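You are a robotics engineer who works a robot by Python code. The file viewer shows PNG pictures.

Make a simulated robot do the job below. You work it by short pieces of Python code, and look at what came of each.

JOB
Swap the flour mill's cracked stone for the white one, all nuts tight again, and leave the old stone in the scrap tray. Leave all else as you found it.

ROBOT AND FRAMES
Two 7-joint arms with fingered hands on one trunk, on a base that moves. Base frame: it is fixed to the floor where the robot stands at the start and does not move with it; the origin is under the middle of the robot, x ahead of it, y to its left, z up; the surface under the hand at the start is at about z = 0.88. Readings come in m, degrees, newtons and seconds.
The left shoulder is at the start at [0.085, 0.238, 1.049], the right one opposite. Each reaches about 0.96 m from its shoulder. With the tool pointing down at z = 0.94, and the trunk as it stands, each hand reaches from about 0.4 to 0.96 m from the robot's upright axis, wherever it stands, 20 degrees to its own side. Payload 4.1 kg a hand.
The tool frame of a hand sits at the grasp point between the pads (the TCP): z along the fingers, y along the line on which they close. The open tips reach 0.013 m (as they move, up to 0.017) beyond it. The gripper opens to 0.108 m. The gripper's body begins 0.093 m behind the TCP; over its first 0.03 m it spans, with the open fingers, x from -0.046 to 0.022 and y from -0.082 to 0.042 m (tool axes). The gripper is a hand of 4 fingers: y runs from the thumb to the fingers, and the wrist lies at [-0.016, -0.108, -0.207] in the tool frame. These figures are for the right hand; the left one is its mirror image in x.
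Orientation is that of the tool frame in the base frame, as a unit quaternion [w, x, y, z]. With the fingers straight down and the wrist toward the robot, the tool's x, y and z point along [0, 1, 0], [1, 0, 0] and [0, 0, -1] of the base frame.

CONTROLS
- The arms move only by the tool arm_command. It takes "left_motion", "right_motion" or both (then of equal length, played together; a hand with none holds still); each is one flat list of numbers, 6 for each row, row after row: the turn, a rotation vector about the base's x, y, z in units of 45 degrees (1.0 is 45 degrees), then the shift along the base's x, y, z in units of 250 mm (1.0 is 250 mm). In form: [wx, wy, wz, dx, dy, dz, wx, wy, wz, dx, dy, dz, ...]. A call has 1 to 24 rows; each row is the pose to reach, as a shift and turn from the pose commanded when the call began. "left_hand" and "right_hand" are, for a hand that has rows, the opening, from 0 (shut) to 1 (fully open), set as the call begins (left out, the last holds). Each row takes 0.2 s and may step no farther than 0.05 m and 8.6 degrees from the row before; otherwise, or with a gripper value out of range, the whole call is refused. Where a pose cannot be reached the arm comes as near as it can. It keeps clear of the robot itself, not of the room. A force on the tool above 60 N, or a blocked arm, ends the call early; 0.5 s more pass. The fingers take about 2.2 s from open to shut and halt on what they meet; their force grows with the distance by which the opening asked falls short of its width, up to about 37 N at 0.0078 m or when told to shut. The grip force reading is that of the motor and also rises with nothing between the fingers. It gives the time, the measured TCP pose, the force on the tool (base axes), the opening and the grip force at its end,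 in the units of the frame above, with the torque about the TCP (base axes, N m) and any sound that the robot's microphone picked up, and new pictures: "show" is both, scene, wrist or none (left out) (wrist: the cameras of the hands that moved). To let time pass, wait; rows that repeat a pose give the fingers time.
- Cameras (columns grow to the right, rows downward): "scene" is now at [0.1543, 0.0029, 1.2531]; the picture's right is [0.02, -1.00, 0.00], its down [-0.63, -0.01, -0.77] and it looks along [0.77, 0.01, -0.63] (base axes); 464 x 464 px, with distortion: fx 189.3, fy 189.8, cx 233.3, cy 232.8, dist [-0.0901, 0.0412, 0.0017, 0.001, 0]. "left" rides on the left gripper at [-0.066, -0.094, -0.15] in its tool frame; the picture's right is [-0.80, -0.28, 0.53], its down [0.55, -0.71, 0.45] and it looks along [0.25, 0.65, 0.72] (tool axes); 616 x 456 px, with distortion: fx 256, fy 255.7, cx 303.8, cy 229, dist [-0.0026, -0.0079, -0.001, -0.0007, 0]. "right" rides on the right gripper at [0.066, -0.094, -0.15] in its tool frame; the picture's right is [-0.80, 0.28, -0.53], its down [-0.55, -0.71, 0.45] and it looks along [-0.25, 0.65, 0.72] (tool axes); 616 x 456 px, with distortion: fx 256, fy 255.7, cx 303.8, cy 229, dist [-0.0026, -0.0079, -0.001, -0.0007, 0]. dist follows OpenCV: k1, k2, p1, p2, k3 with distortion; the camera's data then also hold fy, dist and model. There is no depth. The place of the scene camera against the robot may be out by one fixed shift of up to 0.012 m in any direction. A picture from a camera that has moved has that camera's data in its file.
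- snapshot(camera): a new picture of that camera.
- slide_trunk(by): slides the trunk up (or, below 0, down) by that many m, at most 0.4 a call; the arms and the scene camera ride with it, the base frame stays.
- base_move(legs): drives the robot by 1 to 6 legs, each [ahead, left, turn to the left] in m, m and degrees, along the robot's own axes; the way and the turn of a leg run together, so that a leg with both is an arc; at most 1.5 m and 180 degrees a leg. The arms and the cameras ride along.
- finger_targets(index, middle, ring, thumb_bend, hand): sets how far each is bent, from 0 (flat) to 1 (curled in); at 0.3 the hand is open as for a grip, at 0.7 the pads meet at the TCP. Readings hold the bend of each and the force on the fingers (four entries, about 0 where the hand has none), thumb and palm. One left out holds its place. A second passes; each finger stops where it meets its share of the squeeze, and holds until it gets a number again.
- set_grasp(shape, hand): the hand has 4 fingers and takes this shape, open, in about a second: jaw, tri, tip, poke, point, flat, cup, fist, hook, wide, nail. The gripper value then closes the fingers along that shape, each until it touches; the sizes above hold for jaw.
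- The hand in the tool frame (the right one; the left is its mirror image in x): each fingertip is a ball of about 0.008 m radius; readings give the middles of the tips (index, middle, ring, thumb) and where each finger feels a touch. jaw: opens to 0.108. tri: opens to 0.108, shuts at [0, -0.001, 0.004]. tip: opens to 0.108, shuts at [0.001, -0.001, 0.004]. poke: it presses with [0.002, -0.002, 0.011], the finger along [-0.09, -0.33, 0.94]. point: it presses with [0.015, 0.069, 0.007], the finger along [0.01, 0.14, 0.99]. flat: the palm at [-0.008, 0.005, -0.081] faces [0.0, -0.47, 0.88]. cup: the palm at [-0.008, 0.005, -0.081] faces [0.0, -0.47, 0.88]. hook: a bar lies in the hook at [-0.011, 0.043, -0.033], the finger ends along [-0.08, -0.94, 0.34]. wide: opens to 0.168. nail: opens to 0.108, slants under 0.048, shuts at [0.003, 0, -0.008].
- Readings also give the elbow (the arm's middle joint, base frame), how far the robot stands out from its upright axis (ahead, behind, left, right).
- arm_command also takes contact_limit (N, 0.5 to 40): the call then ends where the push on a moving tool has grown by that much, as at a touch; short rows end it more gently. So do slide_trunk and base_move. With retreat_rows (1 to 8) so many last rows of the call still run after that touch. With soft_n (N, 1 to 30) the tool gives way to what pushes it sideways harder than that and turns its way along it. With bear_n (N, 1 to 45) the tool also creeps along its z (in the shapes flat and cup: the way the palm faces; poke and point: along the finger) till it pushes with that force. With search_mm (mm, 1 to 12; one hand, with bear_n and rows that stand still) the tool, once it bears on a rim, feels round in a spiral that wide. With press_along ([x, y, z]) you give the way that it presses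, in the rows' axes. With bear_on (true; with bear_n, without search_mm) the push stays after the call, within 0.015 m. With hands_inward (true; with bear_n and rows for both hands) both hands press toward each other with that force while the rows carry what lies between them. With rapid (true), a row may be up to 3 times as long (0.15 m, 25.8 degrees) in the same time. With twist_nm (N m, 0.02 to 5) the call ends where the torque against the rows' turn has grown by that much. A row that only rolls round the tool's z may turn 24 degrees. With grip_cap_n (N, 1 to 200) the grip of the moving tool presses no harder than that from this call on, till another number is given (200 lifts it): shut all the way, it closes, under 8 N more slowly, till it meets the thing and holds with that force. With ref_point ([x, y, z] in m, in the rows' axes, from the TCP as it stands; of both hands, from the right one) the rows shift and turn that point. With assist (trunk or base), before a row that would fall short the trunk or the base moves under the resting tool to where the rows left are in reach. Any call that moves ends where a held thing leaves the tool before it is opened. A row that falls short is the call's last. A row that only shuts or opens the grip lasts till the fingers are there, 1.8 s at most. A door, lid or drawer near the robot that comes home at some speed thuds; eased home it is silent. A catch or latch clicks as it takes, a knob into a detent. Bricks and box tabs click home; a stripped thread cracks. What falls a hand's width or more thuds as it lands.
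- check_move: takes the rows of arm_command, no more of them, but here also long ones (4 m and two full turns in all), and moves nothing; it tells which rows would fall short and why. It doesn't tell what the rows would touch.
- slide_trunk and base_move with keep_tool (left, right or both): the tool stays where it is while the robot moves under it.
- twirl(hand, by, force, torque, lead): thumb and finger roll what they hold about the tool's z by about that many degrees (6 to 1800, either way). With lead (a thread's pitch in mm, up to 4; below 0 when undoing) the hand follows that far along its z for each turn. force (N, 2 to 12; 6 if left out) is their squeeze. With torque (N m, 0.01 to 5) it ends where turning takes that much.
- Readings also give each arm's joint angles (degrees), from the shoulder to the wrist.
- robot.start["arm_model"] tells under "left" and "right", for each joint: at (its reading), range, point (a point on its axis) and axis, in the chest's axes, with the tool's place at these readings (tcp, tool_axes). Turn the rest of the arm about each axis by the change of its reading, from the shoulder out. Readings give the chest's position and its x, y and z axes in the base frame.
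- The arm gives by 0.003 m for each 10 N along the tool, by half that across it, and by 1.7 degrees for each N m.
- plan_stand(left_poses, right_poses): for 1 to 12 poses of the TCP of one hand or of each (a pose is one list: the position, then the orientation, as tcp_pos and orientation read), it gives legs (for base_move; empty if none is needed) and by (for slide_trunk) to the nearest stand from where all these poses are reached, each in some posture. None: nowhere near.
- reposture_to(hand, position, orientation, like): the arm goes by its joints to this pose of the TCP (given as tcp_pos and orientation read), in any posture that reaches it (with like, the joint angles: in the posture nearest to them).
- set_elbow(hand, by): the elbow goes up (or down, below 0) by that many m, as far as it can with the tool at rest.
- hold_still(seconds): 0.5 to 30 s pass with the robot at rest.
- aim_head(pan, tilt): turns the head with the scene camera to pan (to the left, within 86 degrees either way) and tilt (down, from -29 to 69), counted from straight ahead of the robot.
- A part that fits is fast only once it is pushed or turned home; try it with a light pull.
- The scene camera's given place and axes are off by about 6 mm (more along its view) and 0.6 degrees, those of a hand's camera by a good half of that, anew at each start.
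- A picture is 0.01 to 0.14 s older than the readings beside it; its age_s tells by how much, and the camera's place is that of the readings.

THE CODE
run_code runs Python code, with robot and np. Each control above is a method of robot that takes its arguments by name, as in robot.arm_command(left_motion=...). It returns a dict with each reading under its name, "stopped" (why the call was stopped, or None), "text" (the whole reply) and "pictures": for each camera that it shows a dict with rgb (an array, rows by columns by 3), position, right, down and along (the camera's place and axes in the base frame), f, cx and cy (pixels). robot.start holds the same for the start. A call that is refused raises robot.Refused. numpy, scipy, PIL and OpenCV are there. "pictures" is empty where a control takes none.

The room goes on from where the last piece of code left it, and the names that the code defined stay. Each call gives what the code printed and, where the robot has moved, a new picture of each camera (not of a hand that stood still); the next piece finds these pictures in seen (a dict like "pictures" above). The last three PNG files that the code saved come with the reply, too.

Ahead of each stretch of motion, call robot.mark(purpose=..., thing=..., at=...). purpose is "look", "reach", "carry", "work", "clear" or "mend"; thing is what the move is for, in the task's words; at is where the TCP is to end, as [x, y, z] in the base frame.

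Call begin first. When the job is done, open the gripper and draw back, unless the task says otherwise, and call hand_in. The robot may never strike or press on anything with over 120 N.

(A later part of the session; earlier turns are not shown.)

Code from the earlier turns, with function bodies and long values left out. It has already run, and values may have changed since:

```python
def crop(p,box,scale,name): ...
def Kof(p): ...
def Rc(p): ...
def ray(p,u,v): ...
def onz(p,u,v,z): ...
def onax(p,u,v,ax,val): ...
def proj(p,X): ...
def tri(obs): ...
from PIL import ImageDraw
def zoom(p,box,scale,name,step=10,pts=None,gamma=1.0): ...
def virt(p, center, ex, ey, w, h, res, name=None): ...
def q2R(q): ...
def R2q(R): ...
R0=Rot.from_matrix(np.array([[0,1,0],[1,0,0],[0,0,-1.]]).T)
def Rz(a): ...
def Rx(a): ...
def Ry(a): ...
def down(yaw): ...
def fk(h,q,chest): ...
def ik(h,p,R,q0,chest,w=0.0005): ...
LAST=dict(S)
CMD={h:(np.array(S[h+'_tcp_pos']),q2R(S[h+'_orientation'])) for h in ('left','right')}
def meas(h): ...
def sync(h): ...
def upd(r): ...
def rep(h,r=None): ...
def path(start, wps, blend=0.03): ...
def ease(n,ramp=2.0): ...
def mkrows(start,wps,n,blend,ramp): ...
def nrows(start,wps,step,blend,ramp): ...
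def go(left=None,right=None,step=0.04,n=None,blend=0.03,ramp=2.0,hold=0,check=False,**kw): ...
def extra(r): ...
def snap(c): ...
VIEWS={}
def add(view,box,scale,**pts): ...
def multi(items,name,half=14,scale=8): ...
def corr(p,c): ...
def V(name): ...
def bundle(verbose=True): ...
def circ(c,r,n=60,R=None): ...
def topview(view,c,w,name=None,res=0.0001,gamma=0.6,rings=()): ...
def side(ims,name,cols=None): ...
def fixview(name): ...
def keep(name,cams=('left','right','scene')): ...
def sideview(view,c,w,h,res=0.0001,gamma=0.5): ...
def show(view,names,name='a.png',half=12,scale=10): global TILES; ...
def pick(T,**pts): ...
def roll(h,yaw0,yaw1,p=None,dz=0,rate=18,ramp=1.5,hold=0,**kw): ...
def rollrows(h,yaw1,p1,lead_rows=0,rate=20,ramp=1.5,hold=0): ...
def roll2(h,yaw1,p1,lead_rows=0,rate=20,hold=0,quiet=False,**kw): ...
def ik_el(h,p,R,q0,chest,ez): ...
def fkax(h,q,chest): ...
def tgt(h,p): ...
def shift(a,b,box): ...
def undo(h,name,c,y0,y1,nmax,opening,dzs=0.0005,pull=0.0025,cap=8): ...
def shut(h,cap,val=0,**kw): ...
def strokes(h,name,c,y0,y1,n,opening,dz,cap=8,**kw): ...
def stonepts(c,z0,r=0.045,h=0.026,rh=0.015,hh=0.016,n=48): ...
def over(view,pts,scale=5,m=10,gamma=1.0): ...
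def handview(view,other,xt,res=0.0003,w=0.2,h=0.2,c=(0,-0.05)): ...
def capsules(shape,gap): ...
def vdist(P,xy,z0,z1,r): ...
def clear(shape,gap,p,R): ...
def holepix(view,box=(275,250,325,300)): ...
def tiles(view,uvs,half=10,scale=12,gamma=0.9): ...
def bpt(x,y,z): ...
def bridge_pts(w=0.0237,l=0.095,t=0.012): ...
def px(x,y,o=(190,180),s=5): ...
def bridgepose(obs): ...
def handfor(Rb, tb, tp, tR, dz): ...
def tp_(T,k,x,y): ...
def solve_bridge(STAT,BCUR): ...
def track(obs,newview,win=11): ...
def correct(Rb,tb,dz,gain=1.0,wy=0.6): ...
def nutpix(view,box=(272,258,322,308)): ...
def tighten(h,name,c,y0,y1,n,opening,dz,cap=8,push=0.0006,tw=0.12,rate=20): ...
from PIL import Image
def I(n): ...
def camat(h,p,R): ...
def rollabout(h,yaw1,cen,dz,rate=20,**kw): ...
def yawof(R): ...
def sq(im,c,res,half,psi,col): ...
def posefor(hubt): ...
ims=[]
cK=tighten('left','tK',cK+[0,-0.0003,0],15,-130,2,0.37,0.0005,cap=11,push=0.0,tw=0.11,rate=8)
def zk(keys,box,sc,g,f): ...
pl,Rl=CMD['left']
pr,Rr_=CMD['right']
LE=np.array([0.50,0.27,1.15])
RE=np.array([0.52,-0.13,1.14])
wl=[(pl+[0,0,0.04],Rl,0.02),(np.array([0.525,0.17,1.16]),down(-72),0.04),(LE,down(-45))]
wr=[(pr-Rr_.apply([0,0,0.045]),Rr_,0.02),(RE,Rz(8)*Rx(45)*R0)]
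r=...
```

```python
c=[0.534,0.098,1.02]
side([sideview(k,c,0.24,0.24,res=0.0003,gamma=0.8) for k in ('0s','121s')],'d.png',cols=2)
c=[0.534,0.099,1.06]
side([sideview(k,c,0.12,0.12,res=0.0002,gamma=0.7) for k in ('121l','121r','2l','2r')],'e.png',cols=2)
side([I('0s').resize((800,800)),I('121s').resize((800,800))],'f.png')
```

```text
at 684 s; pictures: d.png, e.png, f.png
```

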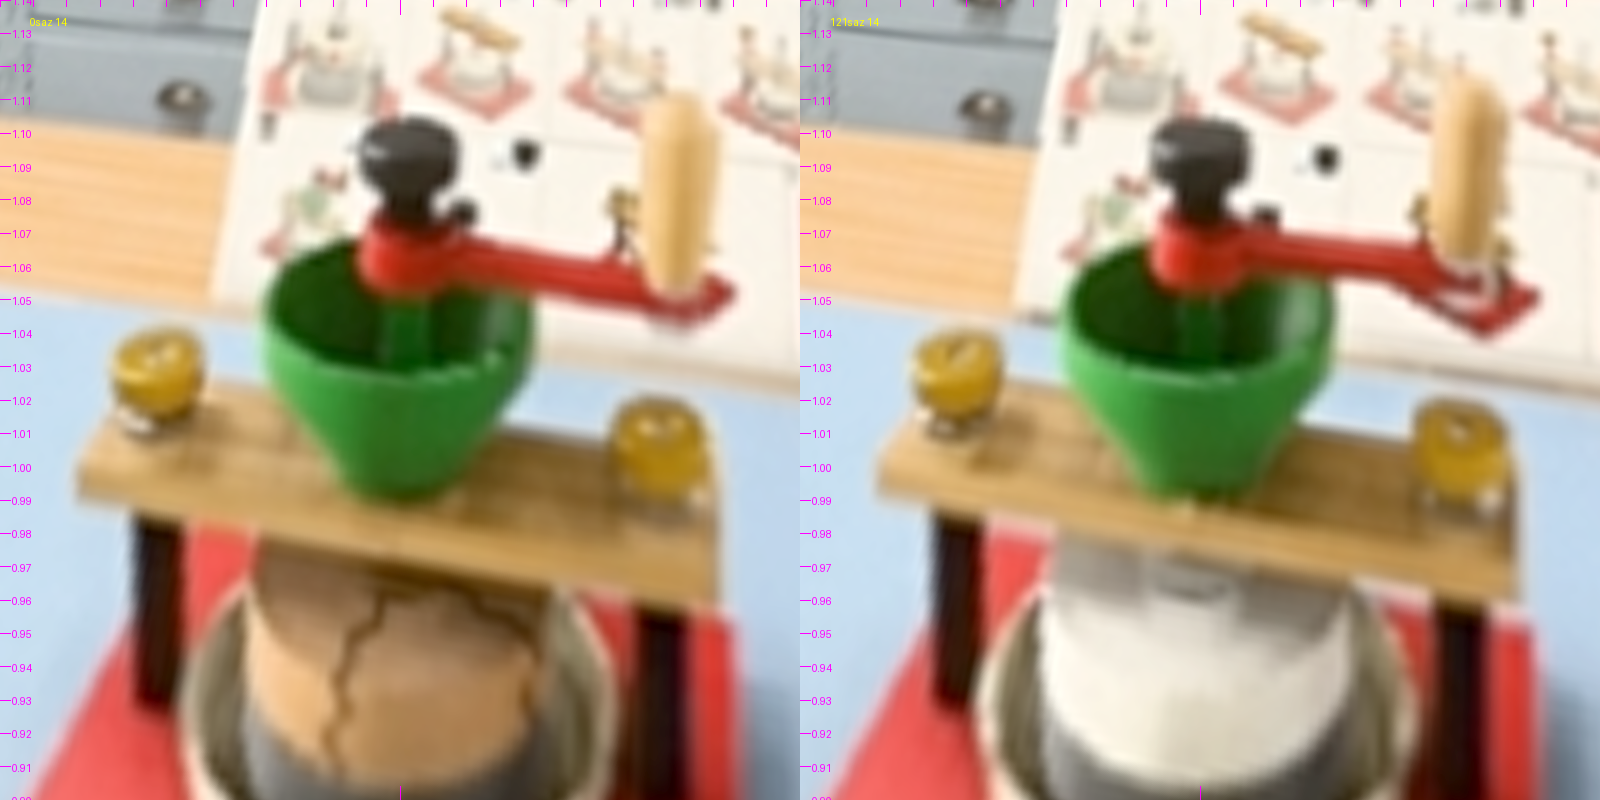

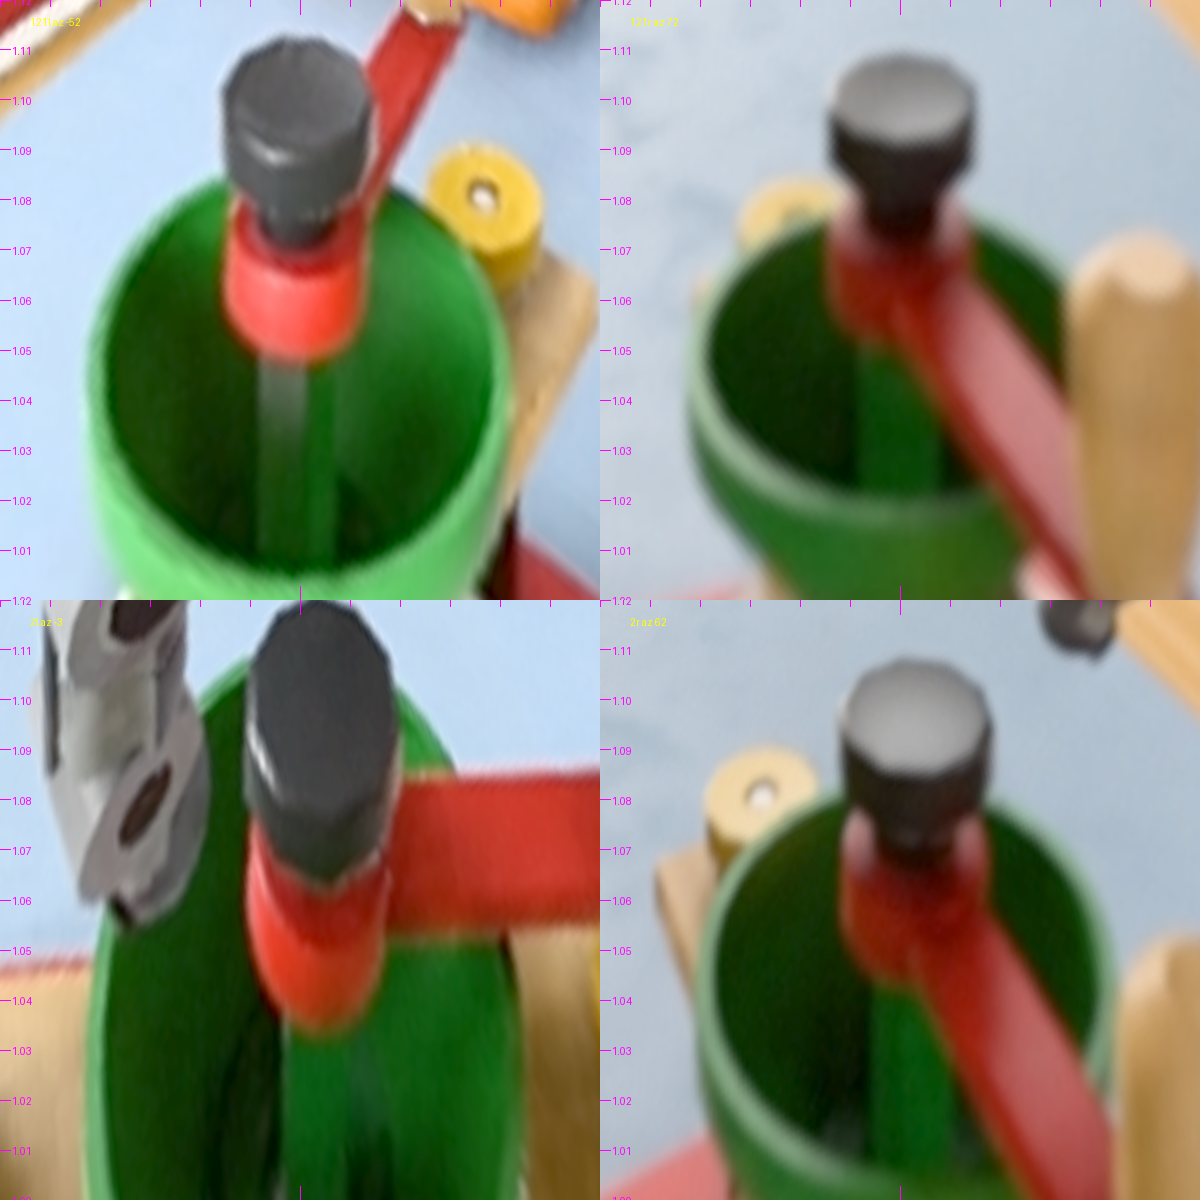

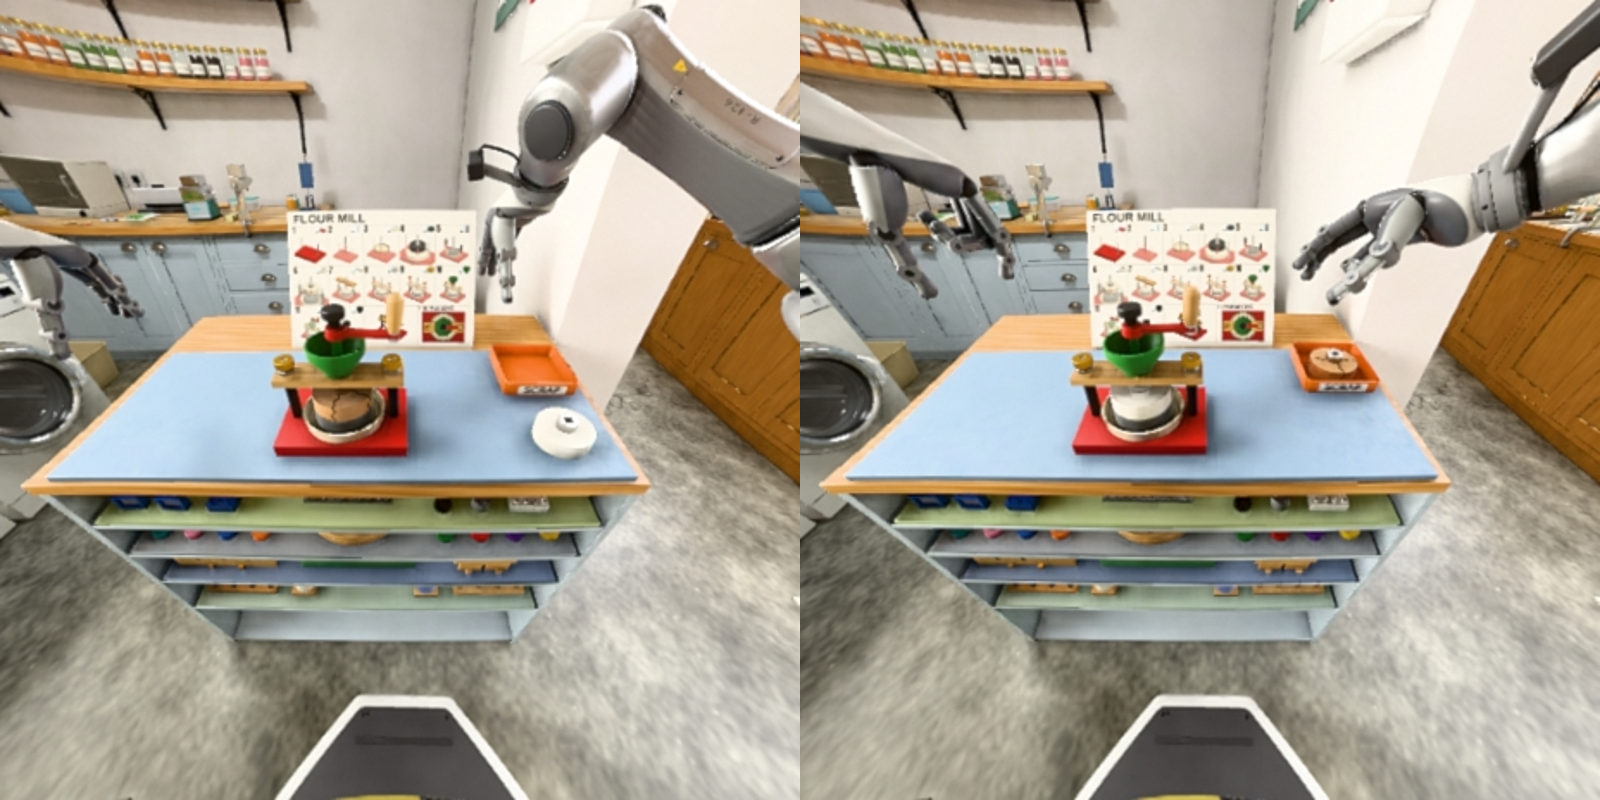

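Request:
hand_in()

```text
Handed in.
```

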